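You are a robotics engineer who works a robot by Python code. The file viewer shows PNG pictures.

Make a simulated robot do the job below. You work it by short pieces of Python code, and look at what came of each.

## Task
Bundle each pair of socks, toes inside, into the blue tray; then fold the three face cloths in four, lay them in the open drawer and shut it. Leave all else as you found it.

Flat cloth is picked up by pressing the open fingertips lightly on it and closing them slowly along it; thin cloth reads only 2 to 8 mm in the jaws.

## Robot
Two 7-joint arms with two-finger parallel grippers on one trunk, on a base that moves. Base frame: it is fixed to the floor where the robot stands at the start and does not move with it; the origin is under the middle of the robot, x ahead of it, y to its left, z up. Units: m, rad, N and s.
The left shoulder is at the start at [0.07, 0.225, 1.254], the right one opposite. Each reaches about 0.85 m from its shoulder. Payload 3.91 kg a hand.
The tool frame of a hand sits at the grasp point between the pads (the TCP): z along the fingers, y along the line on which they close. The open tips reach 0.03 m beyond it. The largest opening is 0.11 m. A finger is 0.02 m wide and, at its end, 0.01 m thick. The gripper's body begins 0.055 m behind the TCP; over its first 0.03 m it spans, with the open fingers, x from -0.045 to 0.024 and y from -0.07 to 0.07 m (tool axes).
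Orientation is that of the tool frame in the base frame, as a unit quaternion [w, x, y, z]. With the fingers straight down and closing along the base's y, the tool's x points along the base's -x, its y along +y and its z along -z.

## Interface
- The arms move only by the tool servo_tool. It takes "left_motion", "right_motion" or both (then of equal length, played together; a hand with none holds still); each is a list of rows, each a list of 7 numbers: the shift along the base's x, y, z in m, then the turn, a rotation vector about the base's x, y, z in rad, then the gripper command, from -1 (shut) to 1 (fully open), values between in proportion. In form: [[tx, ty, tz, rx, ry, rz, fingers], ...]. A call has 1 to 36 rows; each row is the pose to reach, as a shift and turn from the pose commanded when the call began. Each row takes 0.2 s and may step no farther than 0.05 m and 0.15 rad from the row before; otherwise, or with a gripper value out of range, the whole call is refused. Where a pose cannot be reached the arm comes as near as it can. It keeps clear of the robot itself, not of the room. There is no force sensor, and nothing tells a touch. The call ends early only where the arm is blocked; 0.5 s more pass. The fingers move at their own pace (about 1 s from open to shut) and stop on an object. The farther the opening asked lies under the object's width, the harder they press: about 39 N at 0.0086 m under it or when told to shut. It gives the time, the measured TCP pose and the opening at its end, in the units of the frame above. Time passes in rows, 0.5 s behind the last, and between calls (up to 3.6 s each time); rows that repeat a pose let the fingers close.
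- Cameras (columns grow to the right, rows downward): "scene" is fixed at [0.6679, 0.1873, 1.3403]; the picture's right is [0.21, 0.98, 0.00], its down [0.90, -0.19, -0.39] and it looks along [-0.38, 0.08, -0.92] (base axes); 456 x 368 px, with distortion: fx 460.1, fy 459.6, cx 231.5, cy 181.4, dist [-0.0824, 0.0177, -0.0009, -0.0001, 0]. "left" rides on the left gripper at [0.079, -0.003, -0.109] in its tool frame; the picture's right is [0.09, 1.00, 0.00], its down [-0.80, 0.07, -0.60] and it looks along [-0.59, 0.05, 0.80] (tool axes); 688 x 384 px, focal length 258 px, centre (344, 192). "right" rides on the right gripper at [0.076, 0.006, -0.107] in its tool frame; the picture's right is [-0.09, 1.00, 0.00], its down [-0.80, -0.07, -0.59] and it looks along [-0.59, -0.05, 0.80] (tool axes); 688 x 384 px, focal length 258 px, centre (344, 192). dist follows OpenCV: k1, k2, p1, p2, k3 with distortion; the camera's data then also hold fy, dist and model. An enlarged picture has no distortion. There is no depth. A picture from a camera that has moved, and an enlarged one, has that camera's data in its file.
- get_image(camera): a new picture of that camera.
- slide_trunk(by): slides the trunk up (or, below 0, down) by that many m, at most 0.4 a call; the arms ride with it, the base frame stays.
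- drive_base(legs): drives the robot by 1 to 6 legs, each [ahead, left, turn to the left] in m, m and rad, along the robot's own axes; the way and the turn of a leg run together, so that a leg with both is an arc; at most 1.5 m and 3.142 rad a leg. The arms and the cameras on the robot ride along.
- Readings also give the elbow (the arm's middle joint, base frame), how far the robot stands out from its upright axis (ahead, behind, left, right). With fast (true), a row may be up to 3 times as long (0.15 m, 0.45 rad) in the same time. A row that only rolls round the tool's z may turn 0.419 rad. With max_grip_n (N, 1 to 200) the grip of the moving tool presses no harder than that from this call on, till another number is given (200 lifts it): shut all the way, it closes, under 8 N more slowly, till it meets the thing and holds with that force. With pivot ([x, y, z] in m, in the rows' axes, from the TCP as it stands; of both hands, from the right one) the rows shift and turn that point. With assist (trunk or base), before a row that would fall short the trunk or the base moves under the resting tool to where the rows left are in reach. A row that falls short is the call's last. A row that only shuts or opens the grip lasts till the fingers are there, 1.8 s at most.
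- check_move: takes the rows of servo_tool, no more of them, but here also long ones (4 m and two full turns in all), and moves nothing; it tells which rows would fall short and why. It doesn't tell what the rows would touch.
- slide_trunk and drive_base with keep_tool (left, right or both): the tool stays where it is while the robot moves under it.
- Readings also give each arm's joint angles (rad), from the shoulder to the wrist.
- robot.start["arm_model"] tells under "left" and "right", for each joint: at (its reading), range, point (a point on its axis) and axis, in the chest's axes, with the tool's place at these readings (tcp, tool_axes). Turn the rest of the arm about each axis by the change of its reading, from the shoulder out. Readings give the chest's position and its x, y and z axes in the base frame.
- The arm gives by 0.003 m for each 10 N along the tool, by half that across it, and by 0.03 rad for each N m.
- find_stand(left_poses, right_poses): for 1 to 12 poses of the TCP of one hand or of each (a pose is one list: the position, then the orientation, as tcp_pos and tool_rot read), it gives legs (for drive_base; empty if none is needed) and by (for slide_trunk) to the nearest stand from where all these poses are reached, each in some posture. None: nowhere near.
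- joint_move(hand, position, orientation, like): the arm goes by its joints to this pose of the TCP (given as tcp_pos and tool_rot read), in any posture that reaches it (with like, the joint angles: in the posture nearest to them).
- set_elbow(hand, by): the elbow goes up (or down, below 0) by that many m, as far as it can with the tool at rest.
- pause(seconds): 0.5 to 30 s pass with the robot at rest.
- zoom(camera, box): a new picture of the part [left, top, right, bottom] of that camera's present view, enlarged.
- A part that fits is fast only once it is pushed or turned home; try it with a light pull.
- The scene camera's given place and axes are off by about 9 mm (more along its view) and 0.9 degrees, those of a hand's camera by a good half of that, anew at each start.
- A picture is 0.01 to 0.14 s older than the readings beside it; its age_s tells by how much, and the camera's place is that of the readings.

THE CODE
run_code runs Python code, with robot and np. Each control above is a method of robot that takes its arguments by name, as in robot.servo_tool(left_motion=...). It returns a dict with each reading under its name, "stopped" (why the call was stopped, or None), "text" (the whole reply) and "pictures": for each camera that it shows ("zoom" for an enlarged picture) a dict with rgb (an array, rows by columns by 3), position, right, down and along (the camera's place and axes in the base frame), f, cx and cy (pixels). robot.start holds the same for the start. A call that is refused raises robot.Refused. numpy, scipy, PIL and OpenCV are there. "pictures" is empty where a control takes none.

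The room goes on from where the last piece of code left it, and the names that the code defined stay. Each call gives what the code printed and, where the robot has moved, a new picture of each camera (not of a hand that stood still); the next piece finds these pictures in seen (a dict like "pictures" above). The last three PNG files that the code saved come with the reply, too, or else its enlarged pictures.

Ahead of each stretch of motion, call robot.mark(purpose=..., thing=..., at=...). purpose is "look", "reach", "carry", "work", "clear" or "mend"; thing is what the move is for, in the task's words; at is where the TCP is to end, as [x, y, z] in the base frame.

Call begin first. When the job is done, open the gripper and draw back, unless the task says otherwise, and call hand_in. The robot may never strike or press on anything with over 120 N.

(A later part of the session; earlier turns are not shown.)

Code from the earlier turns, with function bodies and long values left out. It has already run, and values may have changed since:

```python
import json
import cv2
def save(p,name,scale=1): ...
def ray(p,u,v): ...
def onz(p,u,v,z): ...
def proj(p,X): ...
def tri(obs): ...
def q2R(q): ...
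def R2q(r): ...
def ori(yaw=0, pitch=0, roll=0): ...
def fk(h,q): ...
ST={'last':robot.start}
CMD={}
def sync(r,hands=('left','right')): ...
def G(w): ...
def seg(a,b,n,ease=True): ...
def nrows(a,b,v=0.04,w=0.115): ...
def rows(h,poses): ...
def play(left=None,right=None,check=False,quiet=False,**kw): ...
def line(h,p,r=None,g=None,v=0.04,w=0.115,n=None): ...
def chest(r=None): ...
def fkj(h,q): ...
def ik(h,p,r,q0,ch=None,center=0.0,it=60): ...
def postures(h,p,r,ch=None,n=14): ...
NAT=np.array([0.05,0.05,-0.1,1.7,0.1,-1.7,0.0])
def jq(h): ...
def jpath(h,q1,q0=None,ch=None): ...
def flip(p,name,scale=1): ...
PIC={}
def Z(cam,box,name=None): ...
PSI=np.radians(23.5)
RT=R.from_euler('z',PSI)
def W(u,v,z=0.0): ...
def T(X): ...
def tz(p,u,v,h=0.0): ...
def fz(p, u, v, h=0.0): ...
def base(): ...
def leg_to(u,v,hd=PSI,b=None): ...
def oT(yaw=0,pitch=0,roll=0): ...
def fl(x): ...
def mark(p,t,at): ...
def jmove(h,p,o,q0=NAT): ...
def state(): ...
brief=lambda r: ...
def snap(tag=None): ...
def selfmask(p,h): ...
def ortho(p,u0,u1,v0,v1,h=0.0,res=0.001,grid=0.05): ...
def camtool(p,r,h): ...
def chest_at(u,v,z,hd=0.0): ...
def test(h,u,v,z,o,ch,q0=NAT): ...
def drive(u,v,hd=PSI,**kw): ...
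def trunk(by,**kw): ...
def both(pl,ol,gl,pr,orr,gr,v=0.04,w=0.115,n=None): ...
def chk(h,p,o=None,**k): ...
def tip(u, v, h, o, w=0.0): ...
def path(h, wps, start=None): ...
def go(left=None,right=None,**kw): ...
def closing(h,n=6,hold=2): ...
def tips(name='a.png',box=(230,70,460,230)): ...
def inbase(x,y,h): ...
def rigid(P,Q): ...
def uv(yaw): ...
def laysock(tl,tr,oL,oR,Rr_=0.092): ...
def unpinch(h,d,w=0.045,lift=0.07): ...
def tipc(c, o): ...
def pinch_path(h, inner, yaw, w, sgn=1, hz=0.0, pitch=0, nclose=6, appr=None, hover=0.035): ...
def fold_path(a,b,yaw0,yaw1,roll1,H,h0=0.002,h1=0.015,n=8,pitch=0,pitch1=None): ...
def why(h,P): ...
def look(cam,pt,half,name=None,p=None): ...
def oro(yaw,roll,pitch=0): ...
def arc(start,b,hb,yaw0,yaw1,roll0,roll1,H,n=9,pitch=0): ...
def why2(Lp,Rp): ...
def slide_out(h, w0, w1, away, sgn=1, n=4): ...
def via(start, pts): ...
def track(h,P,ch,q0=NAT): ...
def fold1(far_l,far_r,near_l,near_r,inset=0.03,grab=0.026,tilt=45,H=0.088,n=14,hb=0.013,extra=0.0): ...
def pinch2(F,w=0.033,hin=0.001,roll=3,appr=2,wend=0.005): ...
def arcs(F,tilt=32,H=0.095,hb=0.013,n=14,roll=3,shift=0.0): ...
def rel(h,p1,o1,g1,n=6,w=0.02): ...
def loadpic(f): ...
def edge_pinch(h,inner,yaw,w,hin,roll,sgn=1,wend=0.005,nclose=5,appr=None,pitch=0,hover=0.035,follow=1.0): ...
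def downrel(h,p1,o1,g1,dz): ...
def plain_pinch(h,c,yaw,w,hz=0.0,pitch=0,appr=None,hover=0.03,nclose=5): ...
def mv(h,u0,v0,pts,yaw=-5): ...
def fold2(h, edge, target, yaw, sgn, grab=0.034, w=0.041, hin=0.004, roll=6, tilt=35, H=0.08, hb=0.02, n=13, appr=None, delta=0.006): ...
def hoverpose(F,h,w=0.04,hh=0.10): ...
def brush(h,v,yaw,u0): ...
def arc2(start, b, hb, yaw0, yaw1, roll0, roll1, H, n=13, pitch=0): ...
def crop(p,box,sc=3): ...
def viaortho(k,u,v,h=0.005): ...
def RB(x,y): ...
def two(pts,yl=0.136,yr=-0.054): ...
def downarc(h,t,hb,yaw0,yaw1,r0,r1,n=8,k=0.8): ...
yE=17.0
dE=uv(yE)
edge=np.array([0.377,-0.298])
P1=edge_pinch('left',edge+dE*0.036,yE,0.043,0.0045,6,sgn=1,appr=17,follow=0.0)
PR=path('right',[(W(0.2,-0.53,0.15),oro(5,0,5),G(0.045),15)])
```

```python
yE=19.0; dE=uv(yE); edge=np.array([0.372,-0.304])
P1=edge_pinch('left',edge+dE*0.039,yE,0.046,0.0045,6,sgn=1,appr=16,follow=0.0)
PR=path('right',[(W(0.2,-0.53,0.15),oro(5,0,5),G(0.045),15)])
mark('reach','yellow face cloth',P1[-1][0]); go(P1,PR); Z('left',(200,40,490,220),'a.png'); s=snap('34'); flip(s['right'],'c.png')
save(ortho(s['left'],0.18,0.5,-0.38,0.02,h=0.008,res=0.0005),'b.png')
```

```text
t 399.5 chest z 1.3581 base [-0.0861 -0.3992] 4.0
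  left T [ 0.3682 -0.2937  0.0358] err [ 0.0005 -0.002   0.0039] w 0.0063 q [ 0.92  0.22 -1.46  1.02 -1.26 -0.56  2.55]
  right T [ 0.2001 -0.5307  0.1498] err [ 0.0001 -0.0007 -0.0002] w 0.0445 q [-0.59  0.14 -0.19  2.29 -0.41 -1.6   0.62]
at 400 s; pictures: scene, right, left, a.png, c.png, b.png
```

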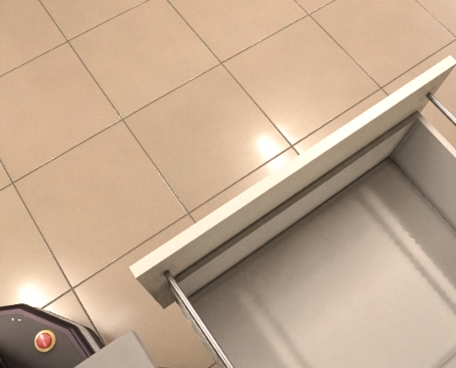

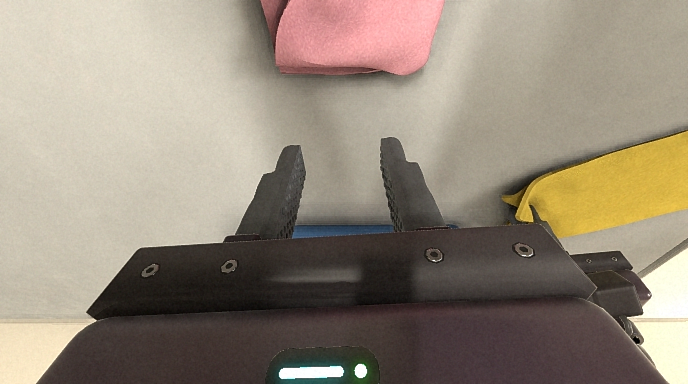

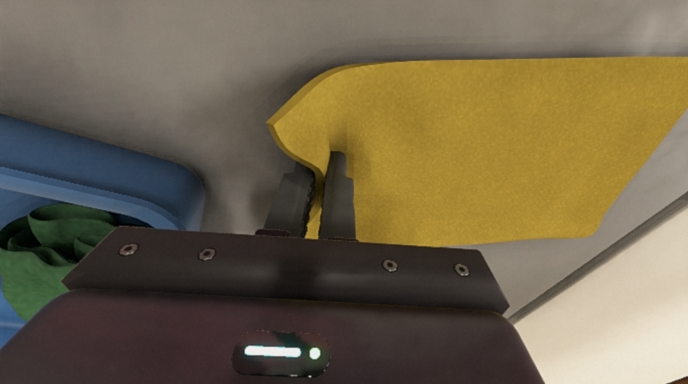

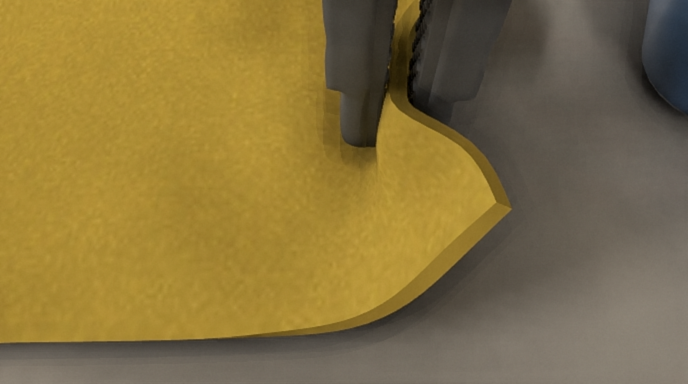

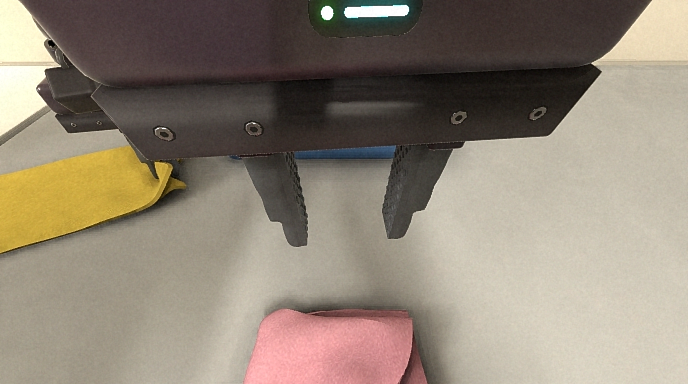

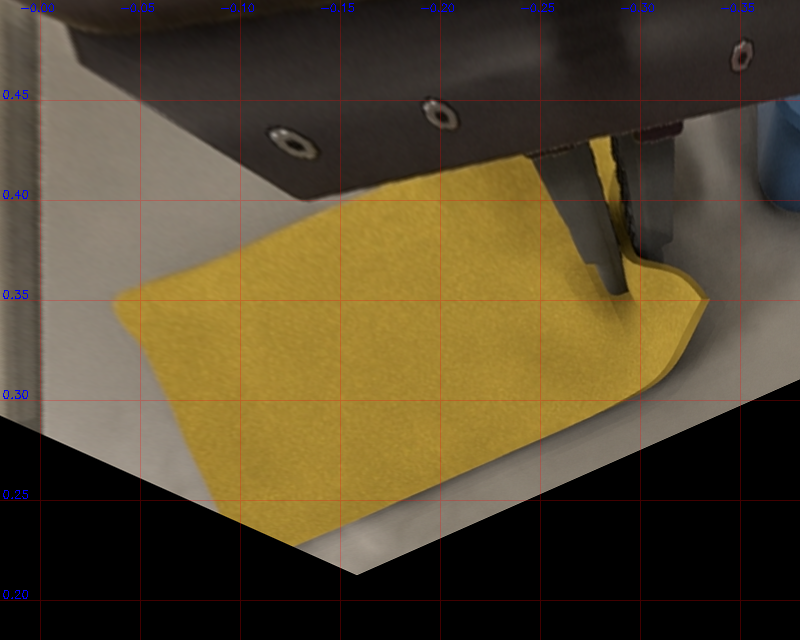

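```python
import inspect
state()
```

```text
t 399.5 chest z 1.3581 base [-0.0861 -0.3992] 4.0
  left T [ 0.3682 -0.2937  0.0358] err [ 0.0005 -0.002   0.0039] w 0.0063 q [ 0.92  0.22 -1.46  1.02 -1.26 -0.56  2.55]
  right T [ 0.2001 -0.5307  0.1498] err [ 0.0001 -0.0007 -0.0002] w 0.0445 q [-0.59  0.14 -0.19  2.29 -0.41 -1.6   0.62]
at 400 s; pictures: none, as the robot has not moved
```

```python
PA=arc2(CMD['left'],(0.304,-0.113),0.02,19,20,6,-35,0.086)
for p in PA: print(T(p[0]+p[1].apply([0,0,0.03])))
mark('work','yellow face cloth',PA[-1][0])
go(left=PA[:7]); state(); s=snap('40')
save(np.hstack([ortho(s['left'],0.12,0.5,-0.35,0.05,0.003),ortho(s['right'],0.12,0.5,-0.35,0.05,0.003)]),'a.png')
```

```text
[ 0.3649 -0.2835  0.0241]
[ 0.3616 -0.2744  0.0448]
[ 0.3572 -0.262   0.0633]
[ 0.3518 -0.2468  0.0784]
[ 0.3455 -0.2293  0.0894]
[ 0.3388 -0.2105  0.0957]
[ 0.3319 -0.1912  0.0971]
[ 0.3252 -0.1724  0.0935]
[ 0.319  -0.155   0.0853]
[ 0.3135 -0.1397  0.0729]
[ 0.3091 -0.1273  0.0572]
[ 0.3059 -0.1183  0.0392]
[ 0.304 -0.113  0.02 ]
t 401.5 chest z 1.357 base [-0.0861 -0.3992] 4.0
  left T [ 0.3276 -0.1788  0.1236] err [ 0.0003 -0.0009 -0.    ] w 0.0051 q [ 0.7   1.05 -1.22  1.76 -0.86 -0.11  2.29]
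  right T [ 0.2003 -0.5297  0.1498] err [ 0.0003  0.0003 -0.0002] w 0.0445 q [-0.6   0.14 -0.19  2.29 -0.41 -1.6   0.62]
t 401.5 chest z 1.357 base [-0.0861 -0.3992] 4.0
  left T [ 0.3276 -0.1788  0.1236] err [ 0.0003 -0.0009 -0.    ] w 0.0051 q [ 0.7   1.05 -1.22  1.76 -0.86 -0.11  2.29]
  right T [ 0.2003 -0.5297  0.1498] err [ 0.0003  0.0003 -0.0002] w 0.0445 q [-0.6   0.14 -0.19  2.29 -0.41 -1.6   0.62]
at 402 s; pictures: scene, left, a.png
```

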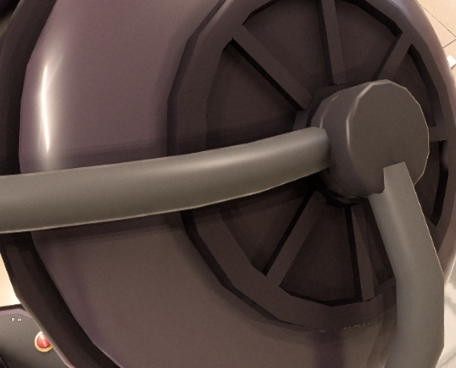

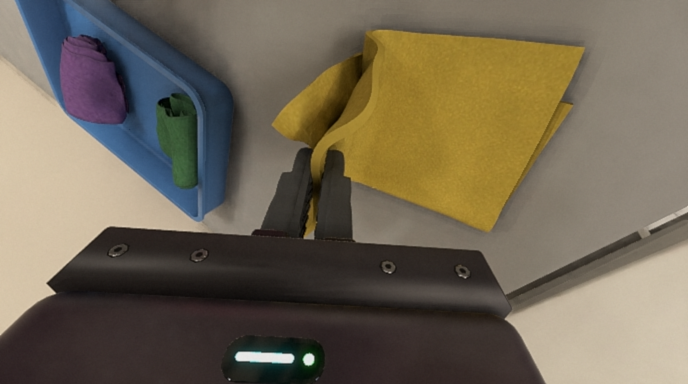

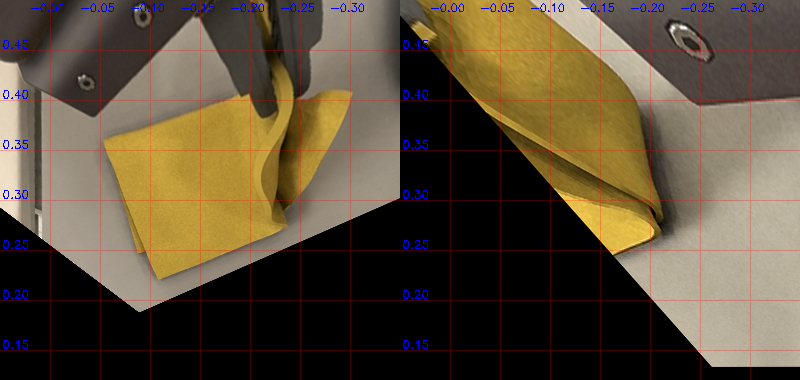

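```python
print(ST['last']['left_elbow'] if 'left_elbow' in ST['last'] else [k for k in ST['last']])
P=via(CMD['left'],[(0.324,-0.168,0.092,20,-35,0,1),(0.316,-0.143,0.072,20.5,-38,0,2),(0.309,-0.124,0.042,21,-40,0,2),(0.307,-0.119,0.021,21,-40,0,2)])
mark('work','yellow face cloth',P[-1][0])
go(left=P); state(); s=snap('41')
save(np.hstack([ortho(s['left'],0.12,0.5,-0.35,0.05,0.006),ortho(s['right'],0.12,0.5,-0.35,0.05,0.006)]),'a.png')
```

```text
[0.615, 0.186, 1.236]
t 403.6 chest z 1.3563 base [-0.0861 -0.3992] 4.12
  left T [ 0.3001 -0.1015  0.045 ] err [ 0.     -0.0005  0.001 ] w 0.0051 q [ 0.52  1.12 -1.28  1.47 -0.52  0.3   2.02]
  right T [ 0.1995 -0.5293  0.15  ] err [-0.0005  0.0007  0.    ] w 0.0445 q [-0.6   0.13 -0.19  2.3  -0.41 -1.6   0.62]
t 403.6 chest z 1.3563 base [-0.0861 -0.3992] 4.12
  left T [ 0.3001 -0.1015  0.045 ] err [ 0.     -0.0005  0.001 ] w 0.0051 q [ 0.52  1.12 -1.28  1.47 -0.52  0.3   2.02]
  right T [ 0.1995 -0.5293  0.15  ] err [-0.0005  0.0007  0.    ] w 0.0445 q [-0.6   0.13 -0.19  2.3  -0.41 -1.6   0.62]
at 404 s; pictures: scene, left, a.png
```

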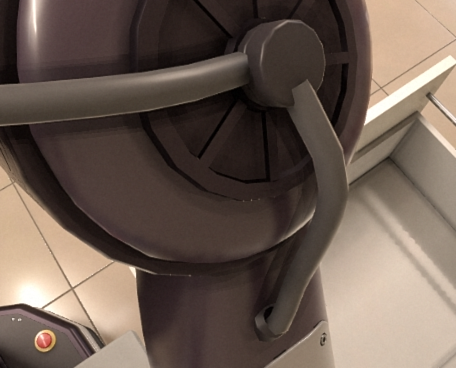

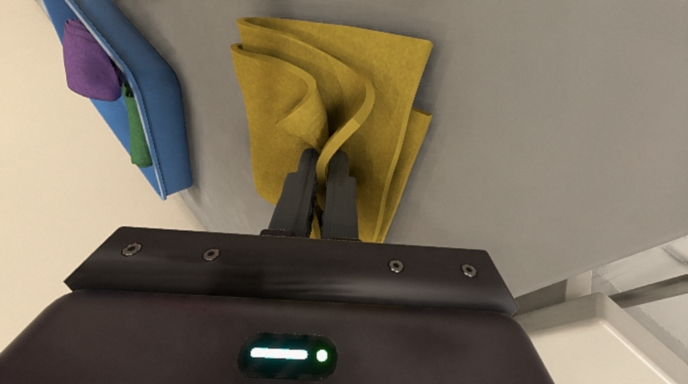

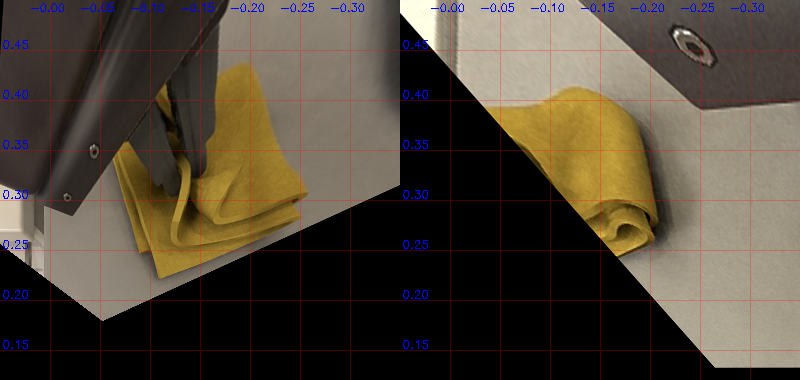

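```python
a=Z('left',(200,0,480,250),'a.png')
s=snap()
b=look('right',(0.28,-0.15,0.02),0.13,'b.png')
flip(s['right'],'c.png')
```

```text
at 404 s; pictures: a.png, b.png, c.png
```

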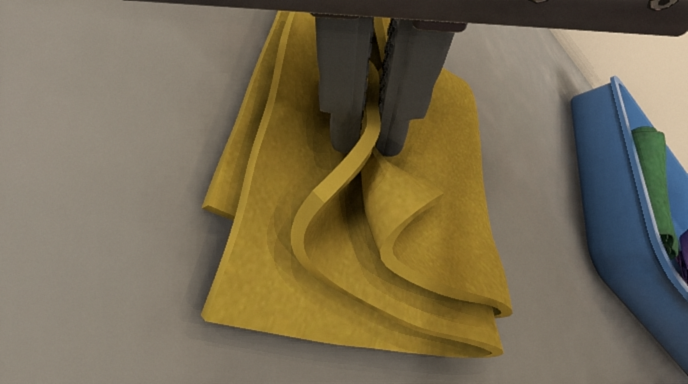

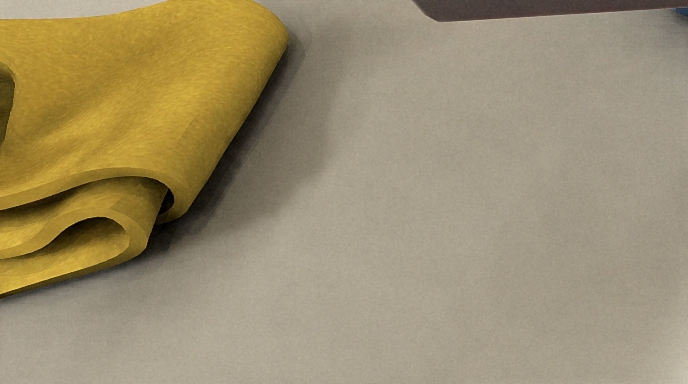

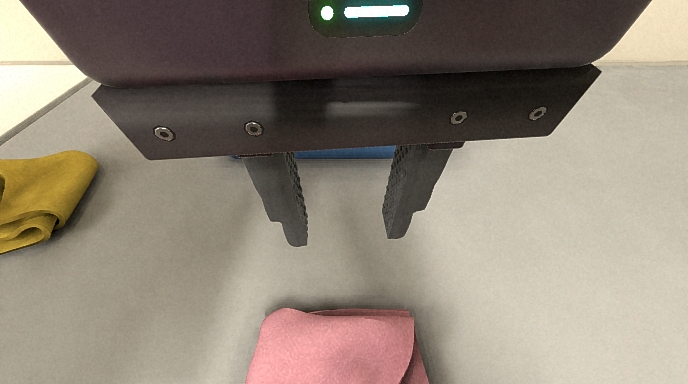

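```python
p1=W(0.27,-0.11,0.15); o1=oro(20,0,5)
P=rel('left',p1,o1,G(0.06),n=7,w=0.022)
mark('clear','yellow face cloth',p1)
go(left=P); state(); s=snap('42')
save(np.hstack([ortho(s['left'],0.12,0.5,-0.35,0.05,0.01),ortho(s['right'],0.12,0.5,-0.35,0.05,0.01)]),'a.png')
```

```text
t 407.8 chest z 1.3562 base [-0.0861 -0.3992] 4.0
  left T [ 0.2701 -0.1118  0.1498] err [ 0.0001 -0.0018 -0.0002] w 0.0602 q [ 0.78  1.1  -1.23  1.98 -1.3  -0.52  2.6 ]
  right T [ 0.1999 -0.5294  0.1499] err [-0.0001  0.0006 -0.0001] w 0.0445 q [-0.6   0.14 -0.19  2.3  -0.41 -1.6   0.62]
t 407.8 chest z 1.3562 base [-0.0861 -0.3992] 4.0
  left T [ 0.2701 -0.1118  0.1498] err [ 0.0001 -0.0018 -0.0002] w 0.0602 q [ 0.78  1.1  -1.23  1.98 -1.3  -0.52  2.6 ]
  right T [ 0.1999 -0.5294  0.1499] err [-0.0001  0.0006 -0.0001] w 0.0445 q [-0.6   0.14 -0.19  2.3  -0.41 -1.6   0.62]
at 408 s; pictures: scene, left, a.png
```

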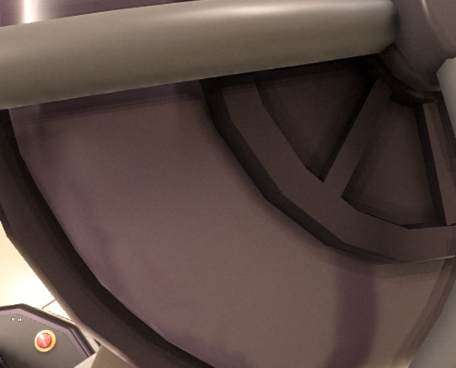

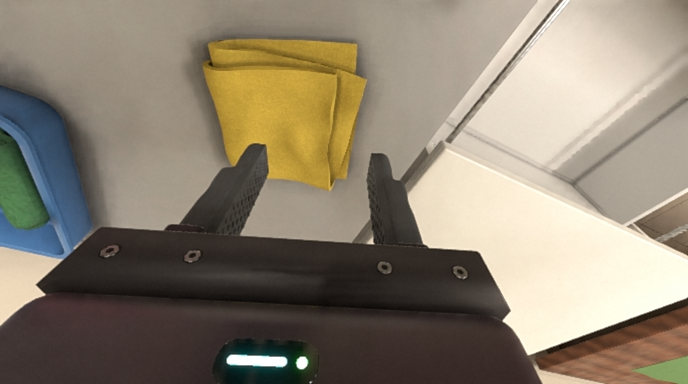

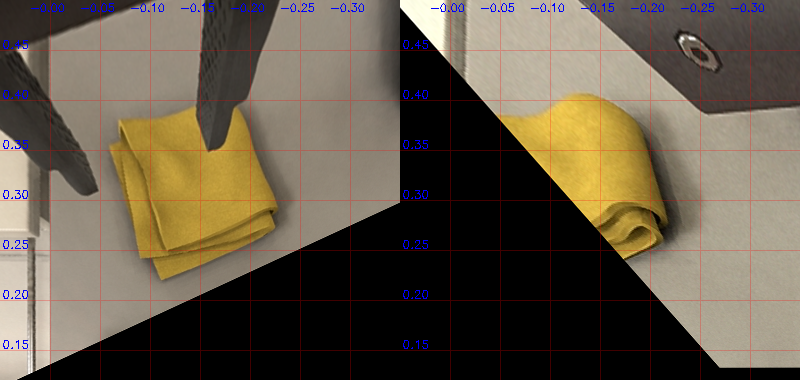

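```python
print(sorted(PIC.keys()))
import os; print(sorted(os.listdir('pics')) if os.path.exists('pics') else os.listdir('.'))
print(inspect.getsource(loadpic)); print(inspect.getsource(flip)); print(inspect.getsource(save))
a=Z('left',(380,0,688,260),'a.png')
save(cv2.resize(robot.start['pictures']['scene']['rgb'],None,fx=2,fy=2,interpolation=cv2.INTER_CUBIC),'b.png')
for k in PIC:
    p=PIC[k]
    try: print(k,T(p['position']),np.round(RT.inv().apply(p['along']),2))
    except Exception as e: print(k,e)
```

```text
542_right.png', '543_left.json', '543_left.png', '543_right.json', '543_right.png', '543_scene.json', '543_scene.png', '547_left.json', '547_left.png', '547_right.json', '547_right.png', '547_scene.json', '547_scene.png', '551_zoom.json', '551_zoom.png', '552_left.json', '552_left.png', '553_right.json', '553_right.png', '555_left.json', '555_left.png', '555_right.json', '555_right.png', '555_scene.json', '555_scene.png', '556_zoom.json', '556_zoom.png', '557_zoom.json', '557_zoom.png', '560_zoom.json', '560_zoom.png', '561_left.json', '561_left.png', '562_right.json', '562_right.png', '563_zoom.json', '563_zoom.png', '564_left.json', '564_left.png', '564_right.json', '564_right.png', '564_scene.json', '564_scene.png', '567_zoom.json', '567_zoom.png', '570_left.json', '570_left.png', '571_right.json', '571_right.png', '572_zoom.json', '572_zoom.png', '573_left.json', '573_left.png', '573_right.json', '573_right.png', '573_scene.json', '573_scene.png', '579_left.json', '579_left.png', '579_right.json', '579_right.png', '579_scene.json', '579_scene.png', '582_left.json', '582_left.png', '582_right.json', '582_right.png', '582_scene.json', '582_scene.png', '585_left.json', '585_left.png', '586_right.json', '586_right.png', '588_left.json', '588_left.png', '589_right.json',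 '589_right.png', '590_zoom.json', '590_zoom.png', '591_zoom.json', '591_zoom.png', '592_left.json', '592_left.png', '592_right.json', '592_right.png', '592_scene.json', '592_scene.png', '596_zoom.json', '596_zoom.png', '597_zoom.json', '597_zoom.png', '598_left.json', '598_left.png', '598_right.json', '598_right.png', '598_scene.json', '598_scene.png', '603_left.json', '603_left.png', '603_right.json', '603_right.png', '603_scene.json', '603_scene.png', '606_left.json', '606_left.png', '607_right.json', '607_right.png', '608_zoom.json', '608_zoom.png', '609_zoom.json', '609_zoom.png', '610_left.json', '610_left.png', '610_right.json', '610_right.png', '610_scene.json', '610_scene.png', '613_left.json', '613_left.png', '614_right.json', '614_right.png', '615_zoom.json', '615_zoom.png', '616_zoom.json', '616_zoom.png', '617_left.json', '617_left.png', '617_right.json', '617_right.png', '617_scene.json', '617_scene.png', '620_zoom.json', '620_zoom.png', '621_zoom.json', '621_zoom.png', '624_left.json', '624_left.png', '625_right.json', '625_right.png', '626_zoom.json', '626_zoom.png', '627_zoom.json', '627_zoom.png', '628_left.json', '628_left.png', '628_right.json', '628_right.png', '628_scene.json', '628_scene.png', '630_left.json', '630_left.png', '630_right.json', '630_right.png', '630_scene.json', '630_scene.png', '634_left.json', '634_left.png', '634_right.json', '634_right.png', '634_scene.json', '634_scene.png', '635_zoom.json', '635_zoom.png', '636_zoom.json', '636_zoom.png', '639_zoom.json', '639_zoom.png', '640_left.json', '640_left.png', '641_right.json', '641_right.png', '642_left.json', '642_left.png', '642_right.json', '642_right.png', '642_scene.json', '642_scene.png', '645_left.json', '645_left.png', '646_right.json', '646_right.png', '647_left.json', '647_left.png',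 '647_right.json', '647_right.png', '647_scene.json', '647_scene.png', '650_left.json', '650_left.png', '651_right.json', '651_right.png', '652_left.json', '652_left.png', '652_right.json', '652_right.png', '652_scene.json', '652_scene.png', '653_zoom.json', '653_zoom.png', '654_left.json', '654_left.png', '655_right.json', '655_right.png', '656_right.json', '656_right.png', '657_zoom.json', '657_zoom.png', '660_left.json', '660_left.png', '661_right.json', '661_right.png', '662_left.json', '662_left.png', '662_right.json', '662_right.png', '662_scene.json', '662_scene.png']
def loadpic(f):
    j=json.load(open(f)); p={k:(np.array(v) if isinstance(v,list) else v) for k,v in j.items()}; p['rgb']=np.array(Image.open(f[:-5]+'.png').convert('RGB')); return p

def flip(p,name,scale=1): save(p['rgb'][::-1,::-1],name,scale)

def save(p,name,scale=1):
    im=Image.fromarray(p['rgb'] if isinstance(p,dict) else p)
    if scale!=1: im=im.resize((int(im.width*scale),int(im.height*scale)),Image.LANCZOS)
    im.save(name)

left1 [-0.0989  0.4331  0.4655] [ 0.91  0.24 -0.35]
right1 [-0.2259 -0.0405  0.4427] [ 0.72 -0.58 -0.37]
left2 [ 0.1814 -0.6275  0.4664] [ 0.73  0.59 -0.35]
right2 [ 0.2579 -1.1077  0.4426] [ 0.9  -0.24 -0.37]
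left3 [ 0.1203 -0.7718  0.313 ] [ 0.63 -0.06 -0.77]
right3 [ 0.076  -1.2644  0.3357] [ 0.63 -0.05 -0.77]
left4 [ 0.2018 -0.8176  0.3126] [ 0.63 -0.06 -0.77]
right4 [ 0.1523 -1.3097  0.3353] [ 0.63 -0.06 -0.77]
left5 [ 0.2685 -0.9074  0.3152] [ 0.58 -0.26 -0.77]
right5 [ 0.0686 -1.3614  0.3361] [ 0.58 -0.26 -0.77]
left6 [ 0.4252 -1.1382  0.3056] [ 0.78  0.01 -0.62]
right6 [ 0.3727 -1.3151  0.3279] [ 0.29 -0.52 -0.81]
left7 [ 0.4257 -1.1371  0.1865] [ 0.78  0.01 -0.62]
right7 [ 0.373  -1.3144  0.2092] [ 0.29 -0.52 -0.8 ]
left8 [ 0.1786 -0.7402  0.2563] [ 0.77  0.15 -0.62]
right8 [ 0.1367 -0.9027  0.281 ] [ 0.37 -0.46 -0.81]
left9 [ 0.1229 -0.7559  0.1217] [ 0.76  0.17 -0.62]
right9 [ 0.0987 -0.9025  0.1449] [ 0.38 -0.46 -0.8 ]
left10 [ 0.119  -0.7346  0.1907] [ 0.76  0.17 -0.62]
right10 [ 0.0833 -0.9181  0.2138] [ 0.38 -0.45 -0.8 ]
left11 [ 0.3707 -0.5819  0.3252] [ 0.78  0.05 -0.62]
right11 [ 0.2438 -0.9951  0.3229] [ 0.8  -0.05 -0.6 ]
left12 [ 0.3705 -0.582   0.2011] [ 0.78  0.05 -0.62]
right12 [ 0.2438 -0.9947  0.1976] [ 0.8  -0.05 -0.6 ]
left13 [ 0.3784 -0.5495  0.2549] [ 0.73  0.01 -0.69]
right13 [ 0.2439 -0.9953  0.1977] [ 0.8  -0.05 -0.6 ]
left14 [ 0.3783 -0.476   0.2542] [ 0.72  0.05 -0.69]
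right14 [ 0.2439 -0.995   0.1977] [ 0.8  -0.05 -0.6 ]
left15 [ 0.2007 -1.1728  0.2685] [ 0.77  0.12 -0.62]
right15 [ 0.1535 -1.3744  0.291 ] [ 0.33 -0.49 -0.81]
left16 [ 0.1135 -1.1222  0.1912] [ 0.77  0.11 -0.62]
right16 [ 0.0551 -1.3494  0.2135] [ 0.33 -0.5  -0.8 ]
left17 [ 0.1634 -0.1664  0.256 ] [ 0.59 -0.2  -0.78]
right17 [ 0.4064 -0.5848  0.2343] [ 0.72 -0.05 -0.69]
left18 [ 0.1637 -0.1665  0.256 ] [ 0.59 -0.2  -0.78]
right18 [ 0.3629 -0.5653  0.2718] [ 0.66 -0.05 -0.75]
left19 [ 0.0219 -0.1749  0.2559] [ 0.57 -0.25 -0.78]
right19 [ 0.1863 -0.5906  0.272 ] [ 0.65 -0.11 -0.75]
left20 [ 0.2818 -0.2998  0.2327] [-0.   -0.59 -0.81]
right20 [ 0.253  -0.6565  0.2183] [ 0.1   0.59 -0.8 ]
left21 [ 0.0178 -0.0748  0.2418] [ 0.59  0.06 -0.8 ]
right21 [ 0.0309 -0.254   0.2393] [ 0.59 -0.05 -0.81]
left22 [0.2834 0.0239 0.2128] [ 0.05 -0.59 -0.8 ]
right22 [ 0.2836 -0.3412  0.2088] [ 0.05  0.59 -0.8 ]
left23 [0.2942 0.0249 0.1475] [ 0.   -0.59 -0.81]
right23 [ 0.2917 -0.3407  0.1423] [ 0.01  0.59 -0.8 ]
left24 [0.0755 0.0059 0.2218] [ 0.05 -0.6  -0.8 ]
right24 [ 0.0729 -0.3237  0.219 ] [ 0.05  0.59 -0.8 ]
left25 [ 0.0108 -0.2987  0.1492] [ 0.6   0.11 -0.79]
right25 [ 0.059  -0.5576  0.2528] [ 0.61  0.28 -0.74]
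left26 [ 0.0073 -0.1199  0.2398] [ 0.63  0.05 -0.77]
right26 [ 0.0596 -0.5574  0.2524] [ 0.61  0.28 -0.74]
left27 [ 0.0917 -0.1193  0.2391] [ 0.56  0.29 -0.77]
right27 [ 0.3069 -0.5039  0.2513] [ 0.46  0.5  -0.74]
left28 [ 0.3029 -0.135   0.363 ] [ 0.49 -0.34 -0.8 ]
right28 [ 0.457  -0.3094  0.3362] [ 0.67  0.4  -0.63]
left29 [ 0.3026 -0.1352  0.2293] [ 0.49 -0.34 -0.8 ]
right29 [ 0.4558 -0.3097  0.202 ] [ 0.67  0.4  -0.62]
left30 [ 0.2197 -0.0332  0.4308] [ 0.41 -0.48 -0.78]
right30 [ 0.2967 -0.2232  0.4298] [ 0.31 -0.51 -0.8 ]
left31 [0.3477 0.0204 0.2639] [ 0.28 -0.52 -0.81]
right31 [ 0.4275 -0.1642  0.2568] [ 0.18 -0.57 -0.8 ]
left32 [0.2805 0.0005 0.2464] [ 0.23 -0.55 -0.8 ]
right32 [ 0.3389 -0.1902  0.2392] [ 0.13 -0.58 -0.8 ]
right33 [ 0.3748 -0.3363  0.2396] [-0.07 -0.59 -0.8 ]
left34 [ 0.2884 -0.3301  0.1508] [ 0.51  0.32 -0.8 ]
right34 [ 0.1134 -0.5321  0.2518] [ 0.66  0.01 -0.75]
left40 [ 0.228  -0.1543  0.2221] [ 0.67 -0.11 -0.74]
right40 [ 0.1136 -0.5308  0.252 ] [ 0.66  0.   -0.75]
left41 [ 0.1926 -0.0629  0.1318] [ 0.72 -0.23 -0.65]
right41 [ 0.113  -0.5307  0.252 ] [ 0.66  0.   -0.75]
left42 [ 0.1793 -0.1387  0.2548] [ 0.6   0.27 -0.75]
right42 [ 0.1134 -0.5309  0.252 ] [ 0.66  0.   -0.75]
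at 408 s; pictures: a.png, b.png
```

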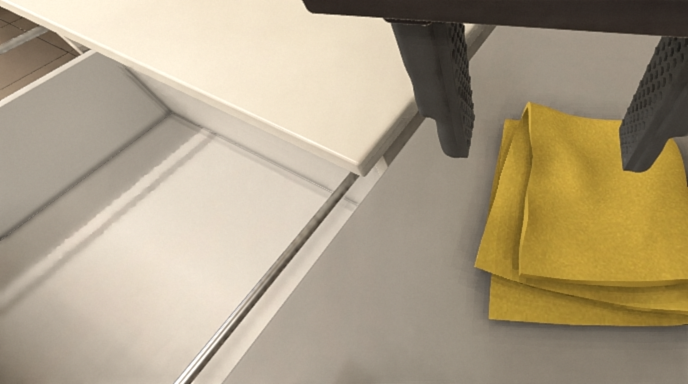

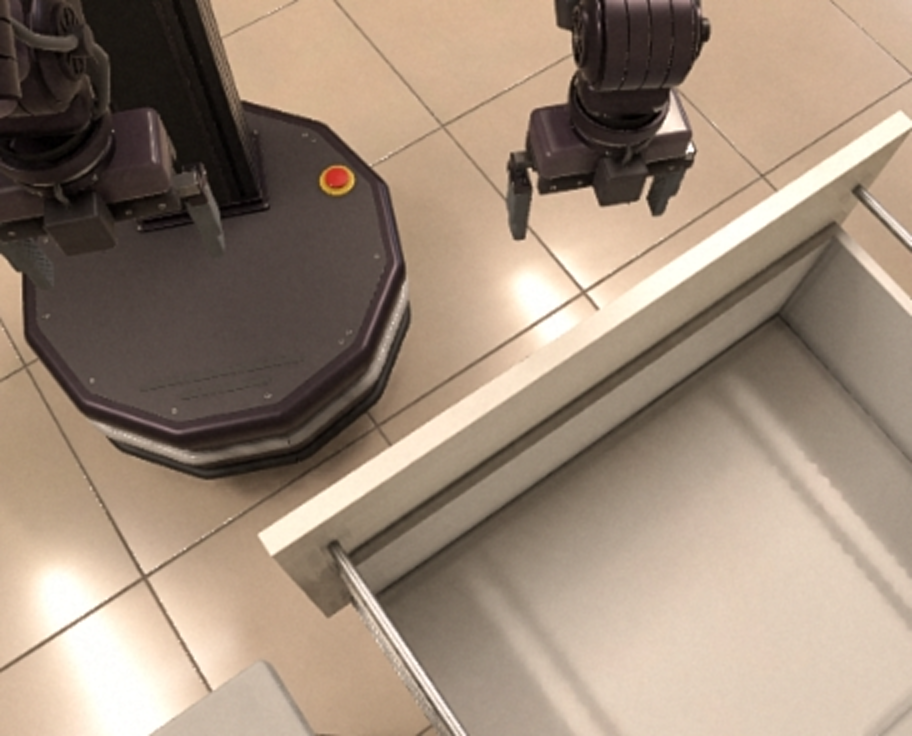

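```python
S0=robot.start['pictures']
print({k:(T(p['position']),np.round(RT.inv().apply(p['along']),2)) for k,p in S0.items()})
def F(p): return p['rgb'][::-1,::-1]
save(np.vstack([np.hstack([F(S0['left']),F(S0['right'])]),np.hstack([F(PIC['left1']),F(PIC['right1'])])]),'a.png')
save(np.vstack([np.hstack([F(PIC['left21']),F(PIC['left26'])]),np.hstack([F(PIC['left27']),F(PIC['left42'])])]),'b.png')
save(np.vstack([np.hstack([F(PIC['left24']),F(PIC['right24'])]),np.hstack([F(PIC['left22']),F(PIC['right22'])])]),'c.png')
```

```text
{'scene': (array([0.1123, 0.0704, 0.5603]), array([-0.32,  0.23, -0.92])), 'right': (array([-0.3493,  0.106 ,  0.1212]), array([ 0.52, -0.28, -0.8 ])), 'left': (array([-0.2345,  0.4326,  0.0285]), array([ 0.56, -0.19, -0.81]))}
at 408 s; pictures: a.png, b.png, c.png
```

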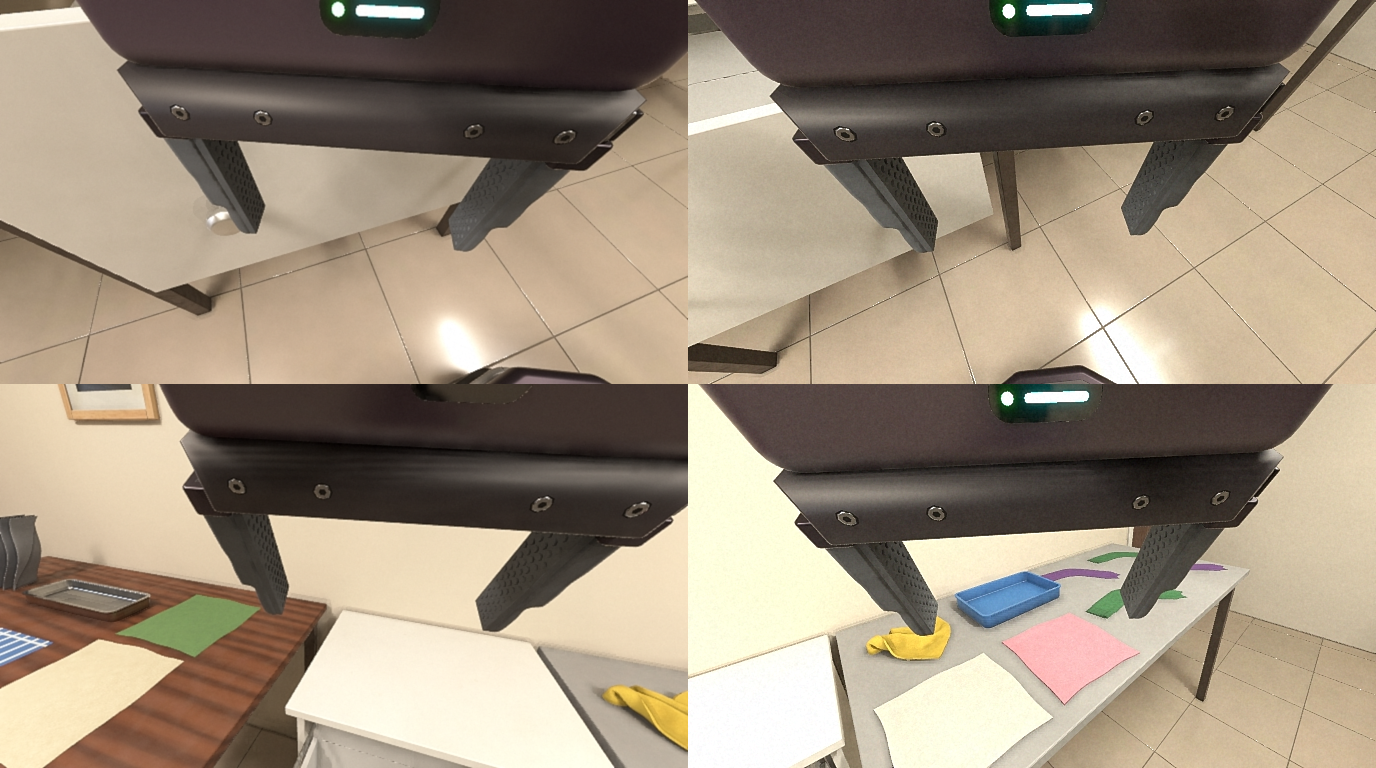

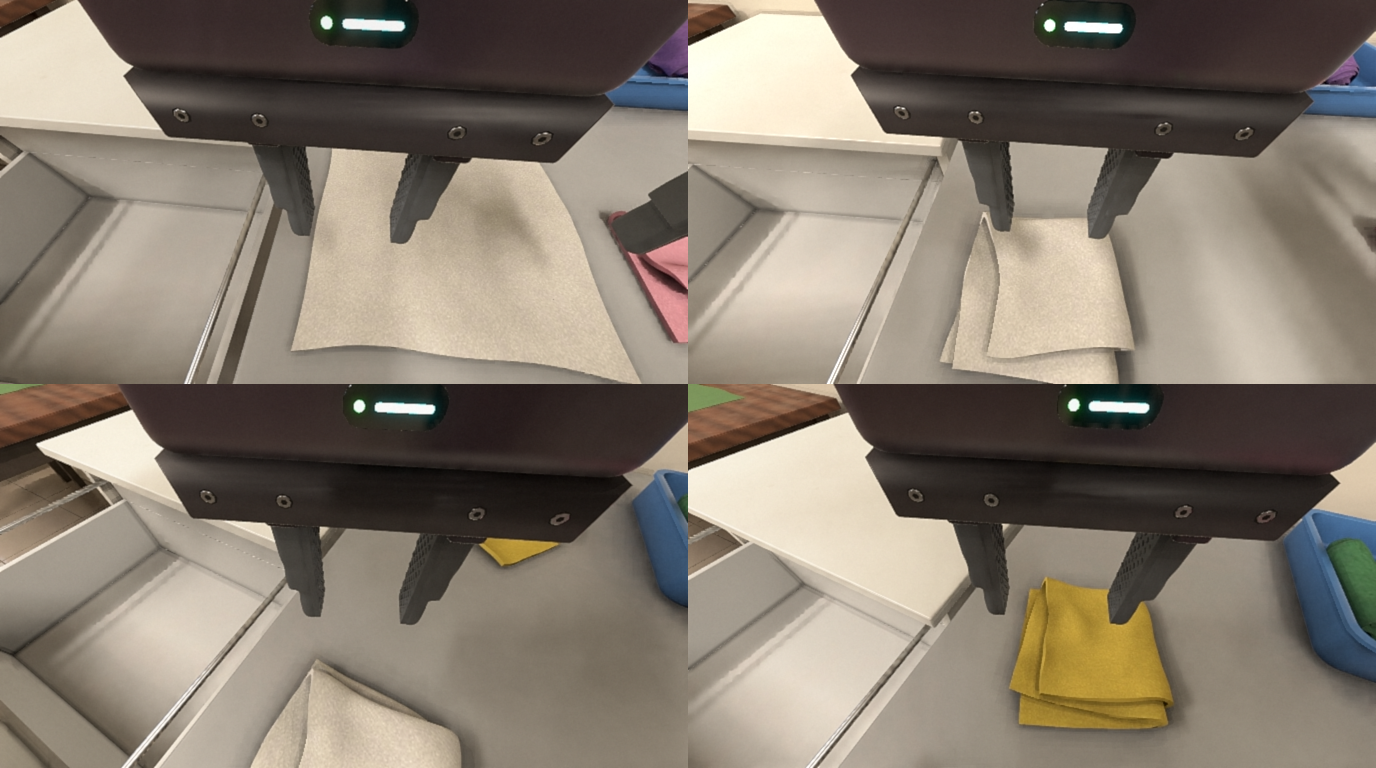

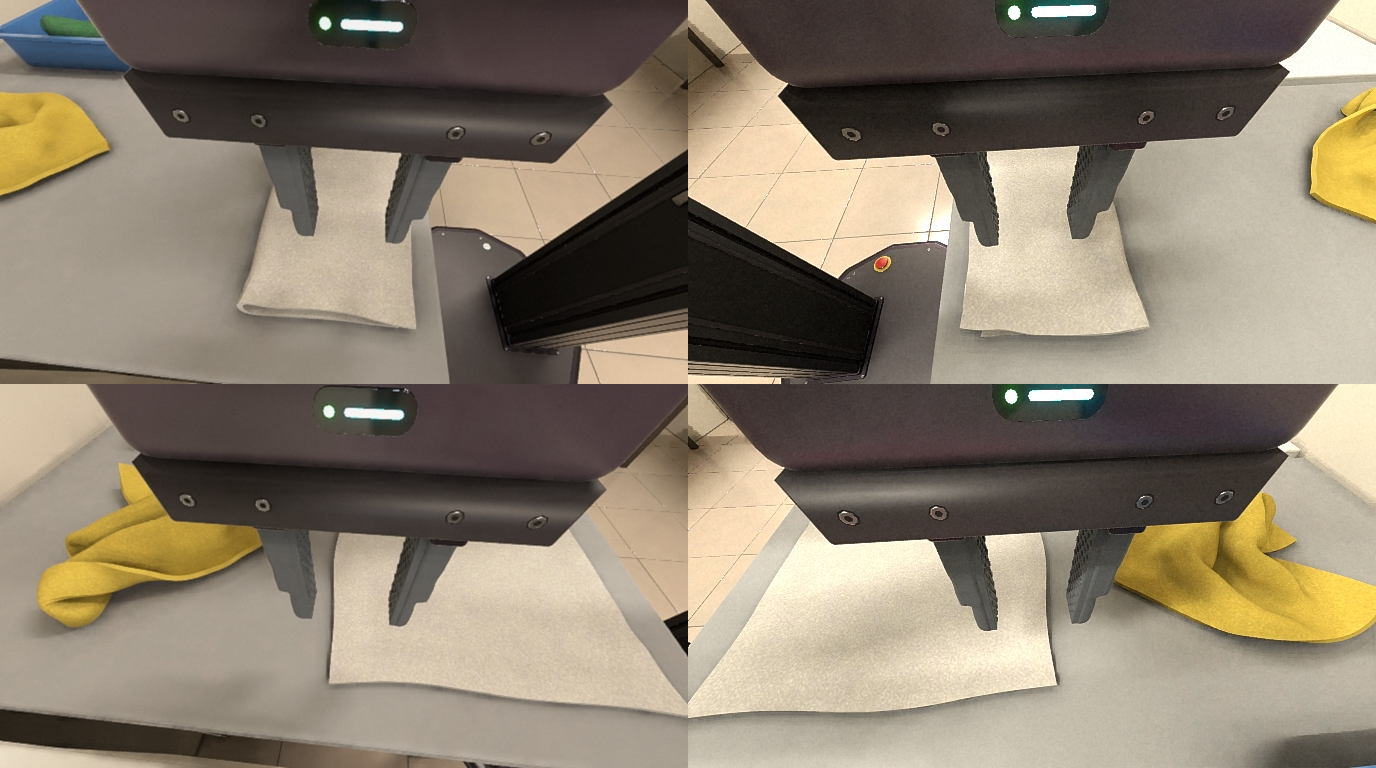

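```python
def fo(p,x,y): return (p,687-x,383-y)
def t3(*obs):
    X,e=tri(obs); return T(X),np.round(e,4)
sc=S0['scene']
print('floor back-left',t3(fo(PIC['left21'],88,197),fo(PIC['left26'],66,208),fo(PIC['left27'],161,164),fo(PIC['left42'],115,200)))
print('floor front-left',t3(fo(PIC['left27'],13,270),(sc,390,157.5)))
print('chest top FR',t3(fo(PIC['left26'],252,146),fo(PIC['left42'],246,233),fo(PIC['right1'],155,351)))
print('chest top FL',t3(fo(PIC['left27'],38,59),fo(PIC['left1'],286,321)))
print('left wall top back',t3(fo(PIC['left21'],28,151),fo(PIC['left27'],125,113),fo(PIC['left42'],63,158)))
print('rod right front',t3(fo(PIC['left27'],133,383),(sc,167,274)))
for h in (-0.02,-0.03,-0.04,-0.05): print(h,'panel top R out',tz(sc,129.5,267.5,h),'in',tz(sc,136,278,h),'L out',tz(sc,451,55.5,h))
for h in (-0.28,-0.3,-0.32): print(h,'floor',tz(sc,390,157.5,h),tz(sc,189,298,h))
save(cv2.resize(F(PIC['left27']),None,fx=2,fy=2,interpolation=cv2.INTER_CUBIC),'a.png')
import glob
fs=sorted(glob.glob('pics/*.json'),key=lambda f:int(os.path.basename(f).split('_')[0]))
for f in fs[:40]:
    j=json.load(open(f))
    if 'position' in j: print(f,T(np.array(j['position'])),np.round(RT.inv().apply(j['along']),2),round(j['f']))
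```

```text
floor back-left (array([ 0.3208,  0.5875, -0.2817]), array([0.0008, 0.0044, 0.0041, 0.0004]))
floor front-left (array([-0.0311,  0.5673, -0.2686]), array([0.0007, 0.0007]))
chest top FR (array([ 0.2783,  0.0296, -0.0033]), array([0.0025, 0.0014, 0.0014]))
chest top FL (array([0.2756, 0.6454, 0.0106]), array([0.0013, 0.0013]))
left wall top back (array([ 0.3028,  0.5347, -0.0965]), array([0.0037, 0.0062, 0.0026]))
rod right front (array([-0.0187,  0.0741, -0.0789]), array([0.0275, 0.0275]))
-0.02 panel top R out [-0.0672  0.0387 -0.02  ] in [-0.0508  0.0385 -0.02  ] L out [-0.0619  0.6262 -0.02  ]
-0.03 panel top R out [-0.0703  0.0382 -0.03  ] in [-0.0536  0.0379 -0.03  ] L out [-0.0649  0.6358 -0.03  ]
-0.04 panel top R out [-0.0734  0.0376 -0.04  ] in [-0.0565  0.0374 -0.04  ] L out [-0.0679  0.6454 -0.04  ]
-0.05 panel top R out [-0.0765  0.0371 -0.05  ] in [-0.0593  0.0368 -0.05  ] L out [-0.0709  0.6549 -0.05  ]
-0.28 floor [-0.0324  0.5742 -0.28  ] [-0.0374  0.0835 -0.28  ]
-0.3 floor [-0.0358  0.5862 -0.3   ] [-0.0409  0.0838 -0.3   ]
-0.32 floor [-0.0393  0.5982 -0.32  ] [-0.0445  0.0841 -0.32  ]
pics/000_left.json [-0.2345  0.4326  0.0285] [ 0.56 -0.19 -0.81] 258
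pics/000_scene.json [0.1123 0.0704 0.5603] [-0.32  0.23 -0.92] 460
pics/000_right.json [-0.3493  0.106   0.1212] [ 0.52 -0.28 -0.8 ] 258
pics/001_right.json [-0.3493  0.106   0.1212] [ 0.52 -0.28 -0.8 ] 258
pics/001_left.json [-0.2345  0.4326  0.0285] [ 0.56 -0.19 -0.81] 258
pics/001_scene.json [0.1123 0.0704 0.5603] [-0.32  0.23 -0.92] 460
pics/002_zoom.json [0.1123 0.0704 0.5603] [-0.32  0.23 -0.92] 445
pics/003_zoom.json [-0.3493  0.106   0.1212] [ 0.52 -0.28 -0.8 ] 258
pics/004_zoom.json [-0.2345  0.4326  0.0285] [ 0.56 -0.19 -0.81] 258
pics/005_zoom.json [-0.3493  0.106   0.1212] [ 0.52 -0.28 -0.8 ] 538
pics/006_zoom.json [-0.3493  0.106   0.1212] [ 0.52 -0.28 -0.8 ] 538
pics/007_zoom.json [0.1123 0.0704 0.5603] [-0.32  0.23 -0.92] 929
pics/009_scene.json [0.1123 0.0704 0.5603] [-0.32  0.23 -0.92] 460
pics/009_right.json [-0.3493  0.106   0.1212] [ 0.52 -0.28 -0.8 ] 258
pics/009_left.json [-0.2345  0.4326  0.0285] [ 0.56 -0.19 -0.81] 258
pics/012_left.json [-0.2344  0.4325  0.208 ] [ 0.56 -0.19 -0.81] 258
pics/012_right.json [-0.3483  0.1063  0.3007] [ 0.52 -0.28 -0.81] 258
pics/012_scene.json [0.1123 0.0704 0.5603] [-0.32  0.23 -0.92] 460
pics/015_left.json [-0.0989  0.4331  0.4655] [ 0.91  0.24 -0.35] 258
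pics/016_right.json [-0.2259 -0.0405  0.4427] [ 0.72 -0.58 -0.37] 258
pics/017_scene.json [0.1123 0.0704 0.5603] [-0.32  0.23 -0.92] 460
pics/017_left.json [-0.0989  0.4331  0.4655] [ 0.91  0.24 -0.35] 258
pics/017_right.json [-0.2259 -0.0405  0.4427] [ 0.72 -0.58 -0.37] 258
pics/018_zoom.json [-0.2259 -0.0405  0.4427] [ 0.72 -0.58 -0.37] 807
pics/019_zoom.json [-0.2259 -0.0405  0.4427] [ 0.72 -0.58 -0.37] 708
pics/020_zoom.json [-0.0989  0.4331  0.4655] [ 0.91  0.24 -0.35] 495
pics/021_zoom.json [-0.2259 -0.0405  0.4427] [ 0.72 -0.58 -0.37] 807
pics/022_zoom.json [-0.2259 -0.0405  0.4427] [ 0.72 -0.58 -0.37] 708
pics/024_scene.json [0.1123 0.0704 0.5603] [-0.32  0.23 -0.92] 460
pics/024_left.json [ 0.1814 -0.6275  0.4664] [ 0.73  0.59 -0.35] 258
pics/024_right.json [ 0.2579 -1.1077  0.4426] [ 0.9  -0.24 -0.37] 258
pics/026_scene.json [0.1123 0.0704 0.5603] [-0.32  0.23 -0.92] 460
pics/026_right.json [ 0.2579 -1.1077  0.4426] [ 0.9  -0.24 -0.37] 258
pics/026_left.json [ 0.1814 -0.6275  0.4664] [ 0.73  0.59 -0.35] 258
pics/028_left.json [ 0.1811 -0.6268  0.4662] [ 0.73  0.59 -0.35] 258
pics/029_right.json [ 0.0759 -1.2637  0.3357] [ 0.64 -0.05 -0.77] 258
pics/030_right.json [ 0.0759 -1.2637  0.3357] [ 0.64 -0.05 -0.77] 258
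pics/030_scene.json [0.1123 0.0704 0.5603] [-0.32  0.23 -0.92] 460
pics/030_left.json [ 0.1811 -0.6268  0.4662] [ 0.73  0.59 -0.35] 258
pics/038_left.json [ 0.1203 -0.7718  0.313 ] [ 0.63 -0.06 -0.77] 258
at 408 s; pictures: a.png
```

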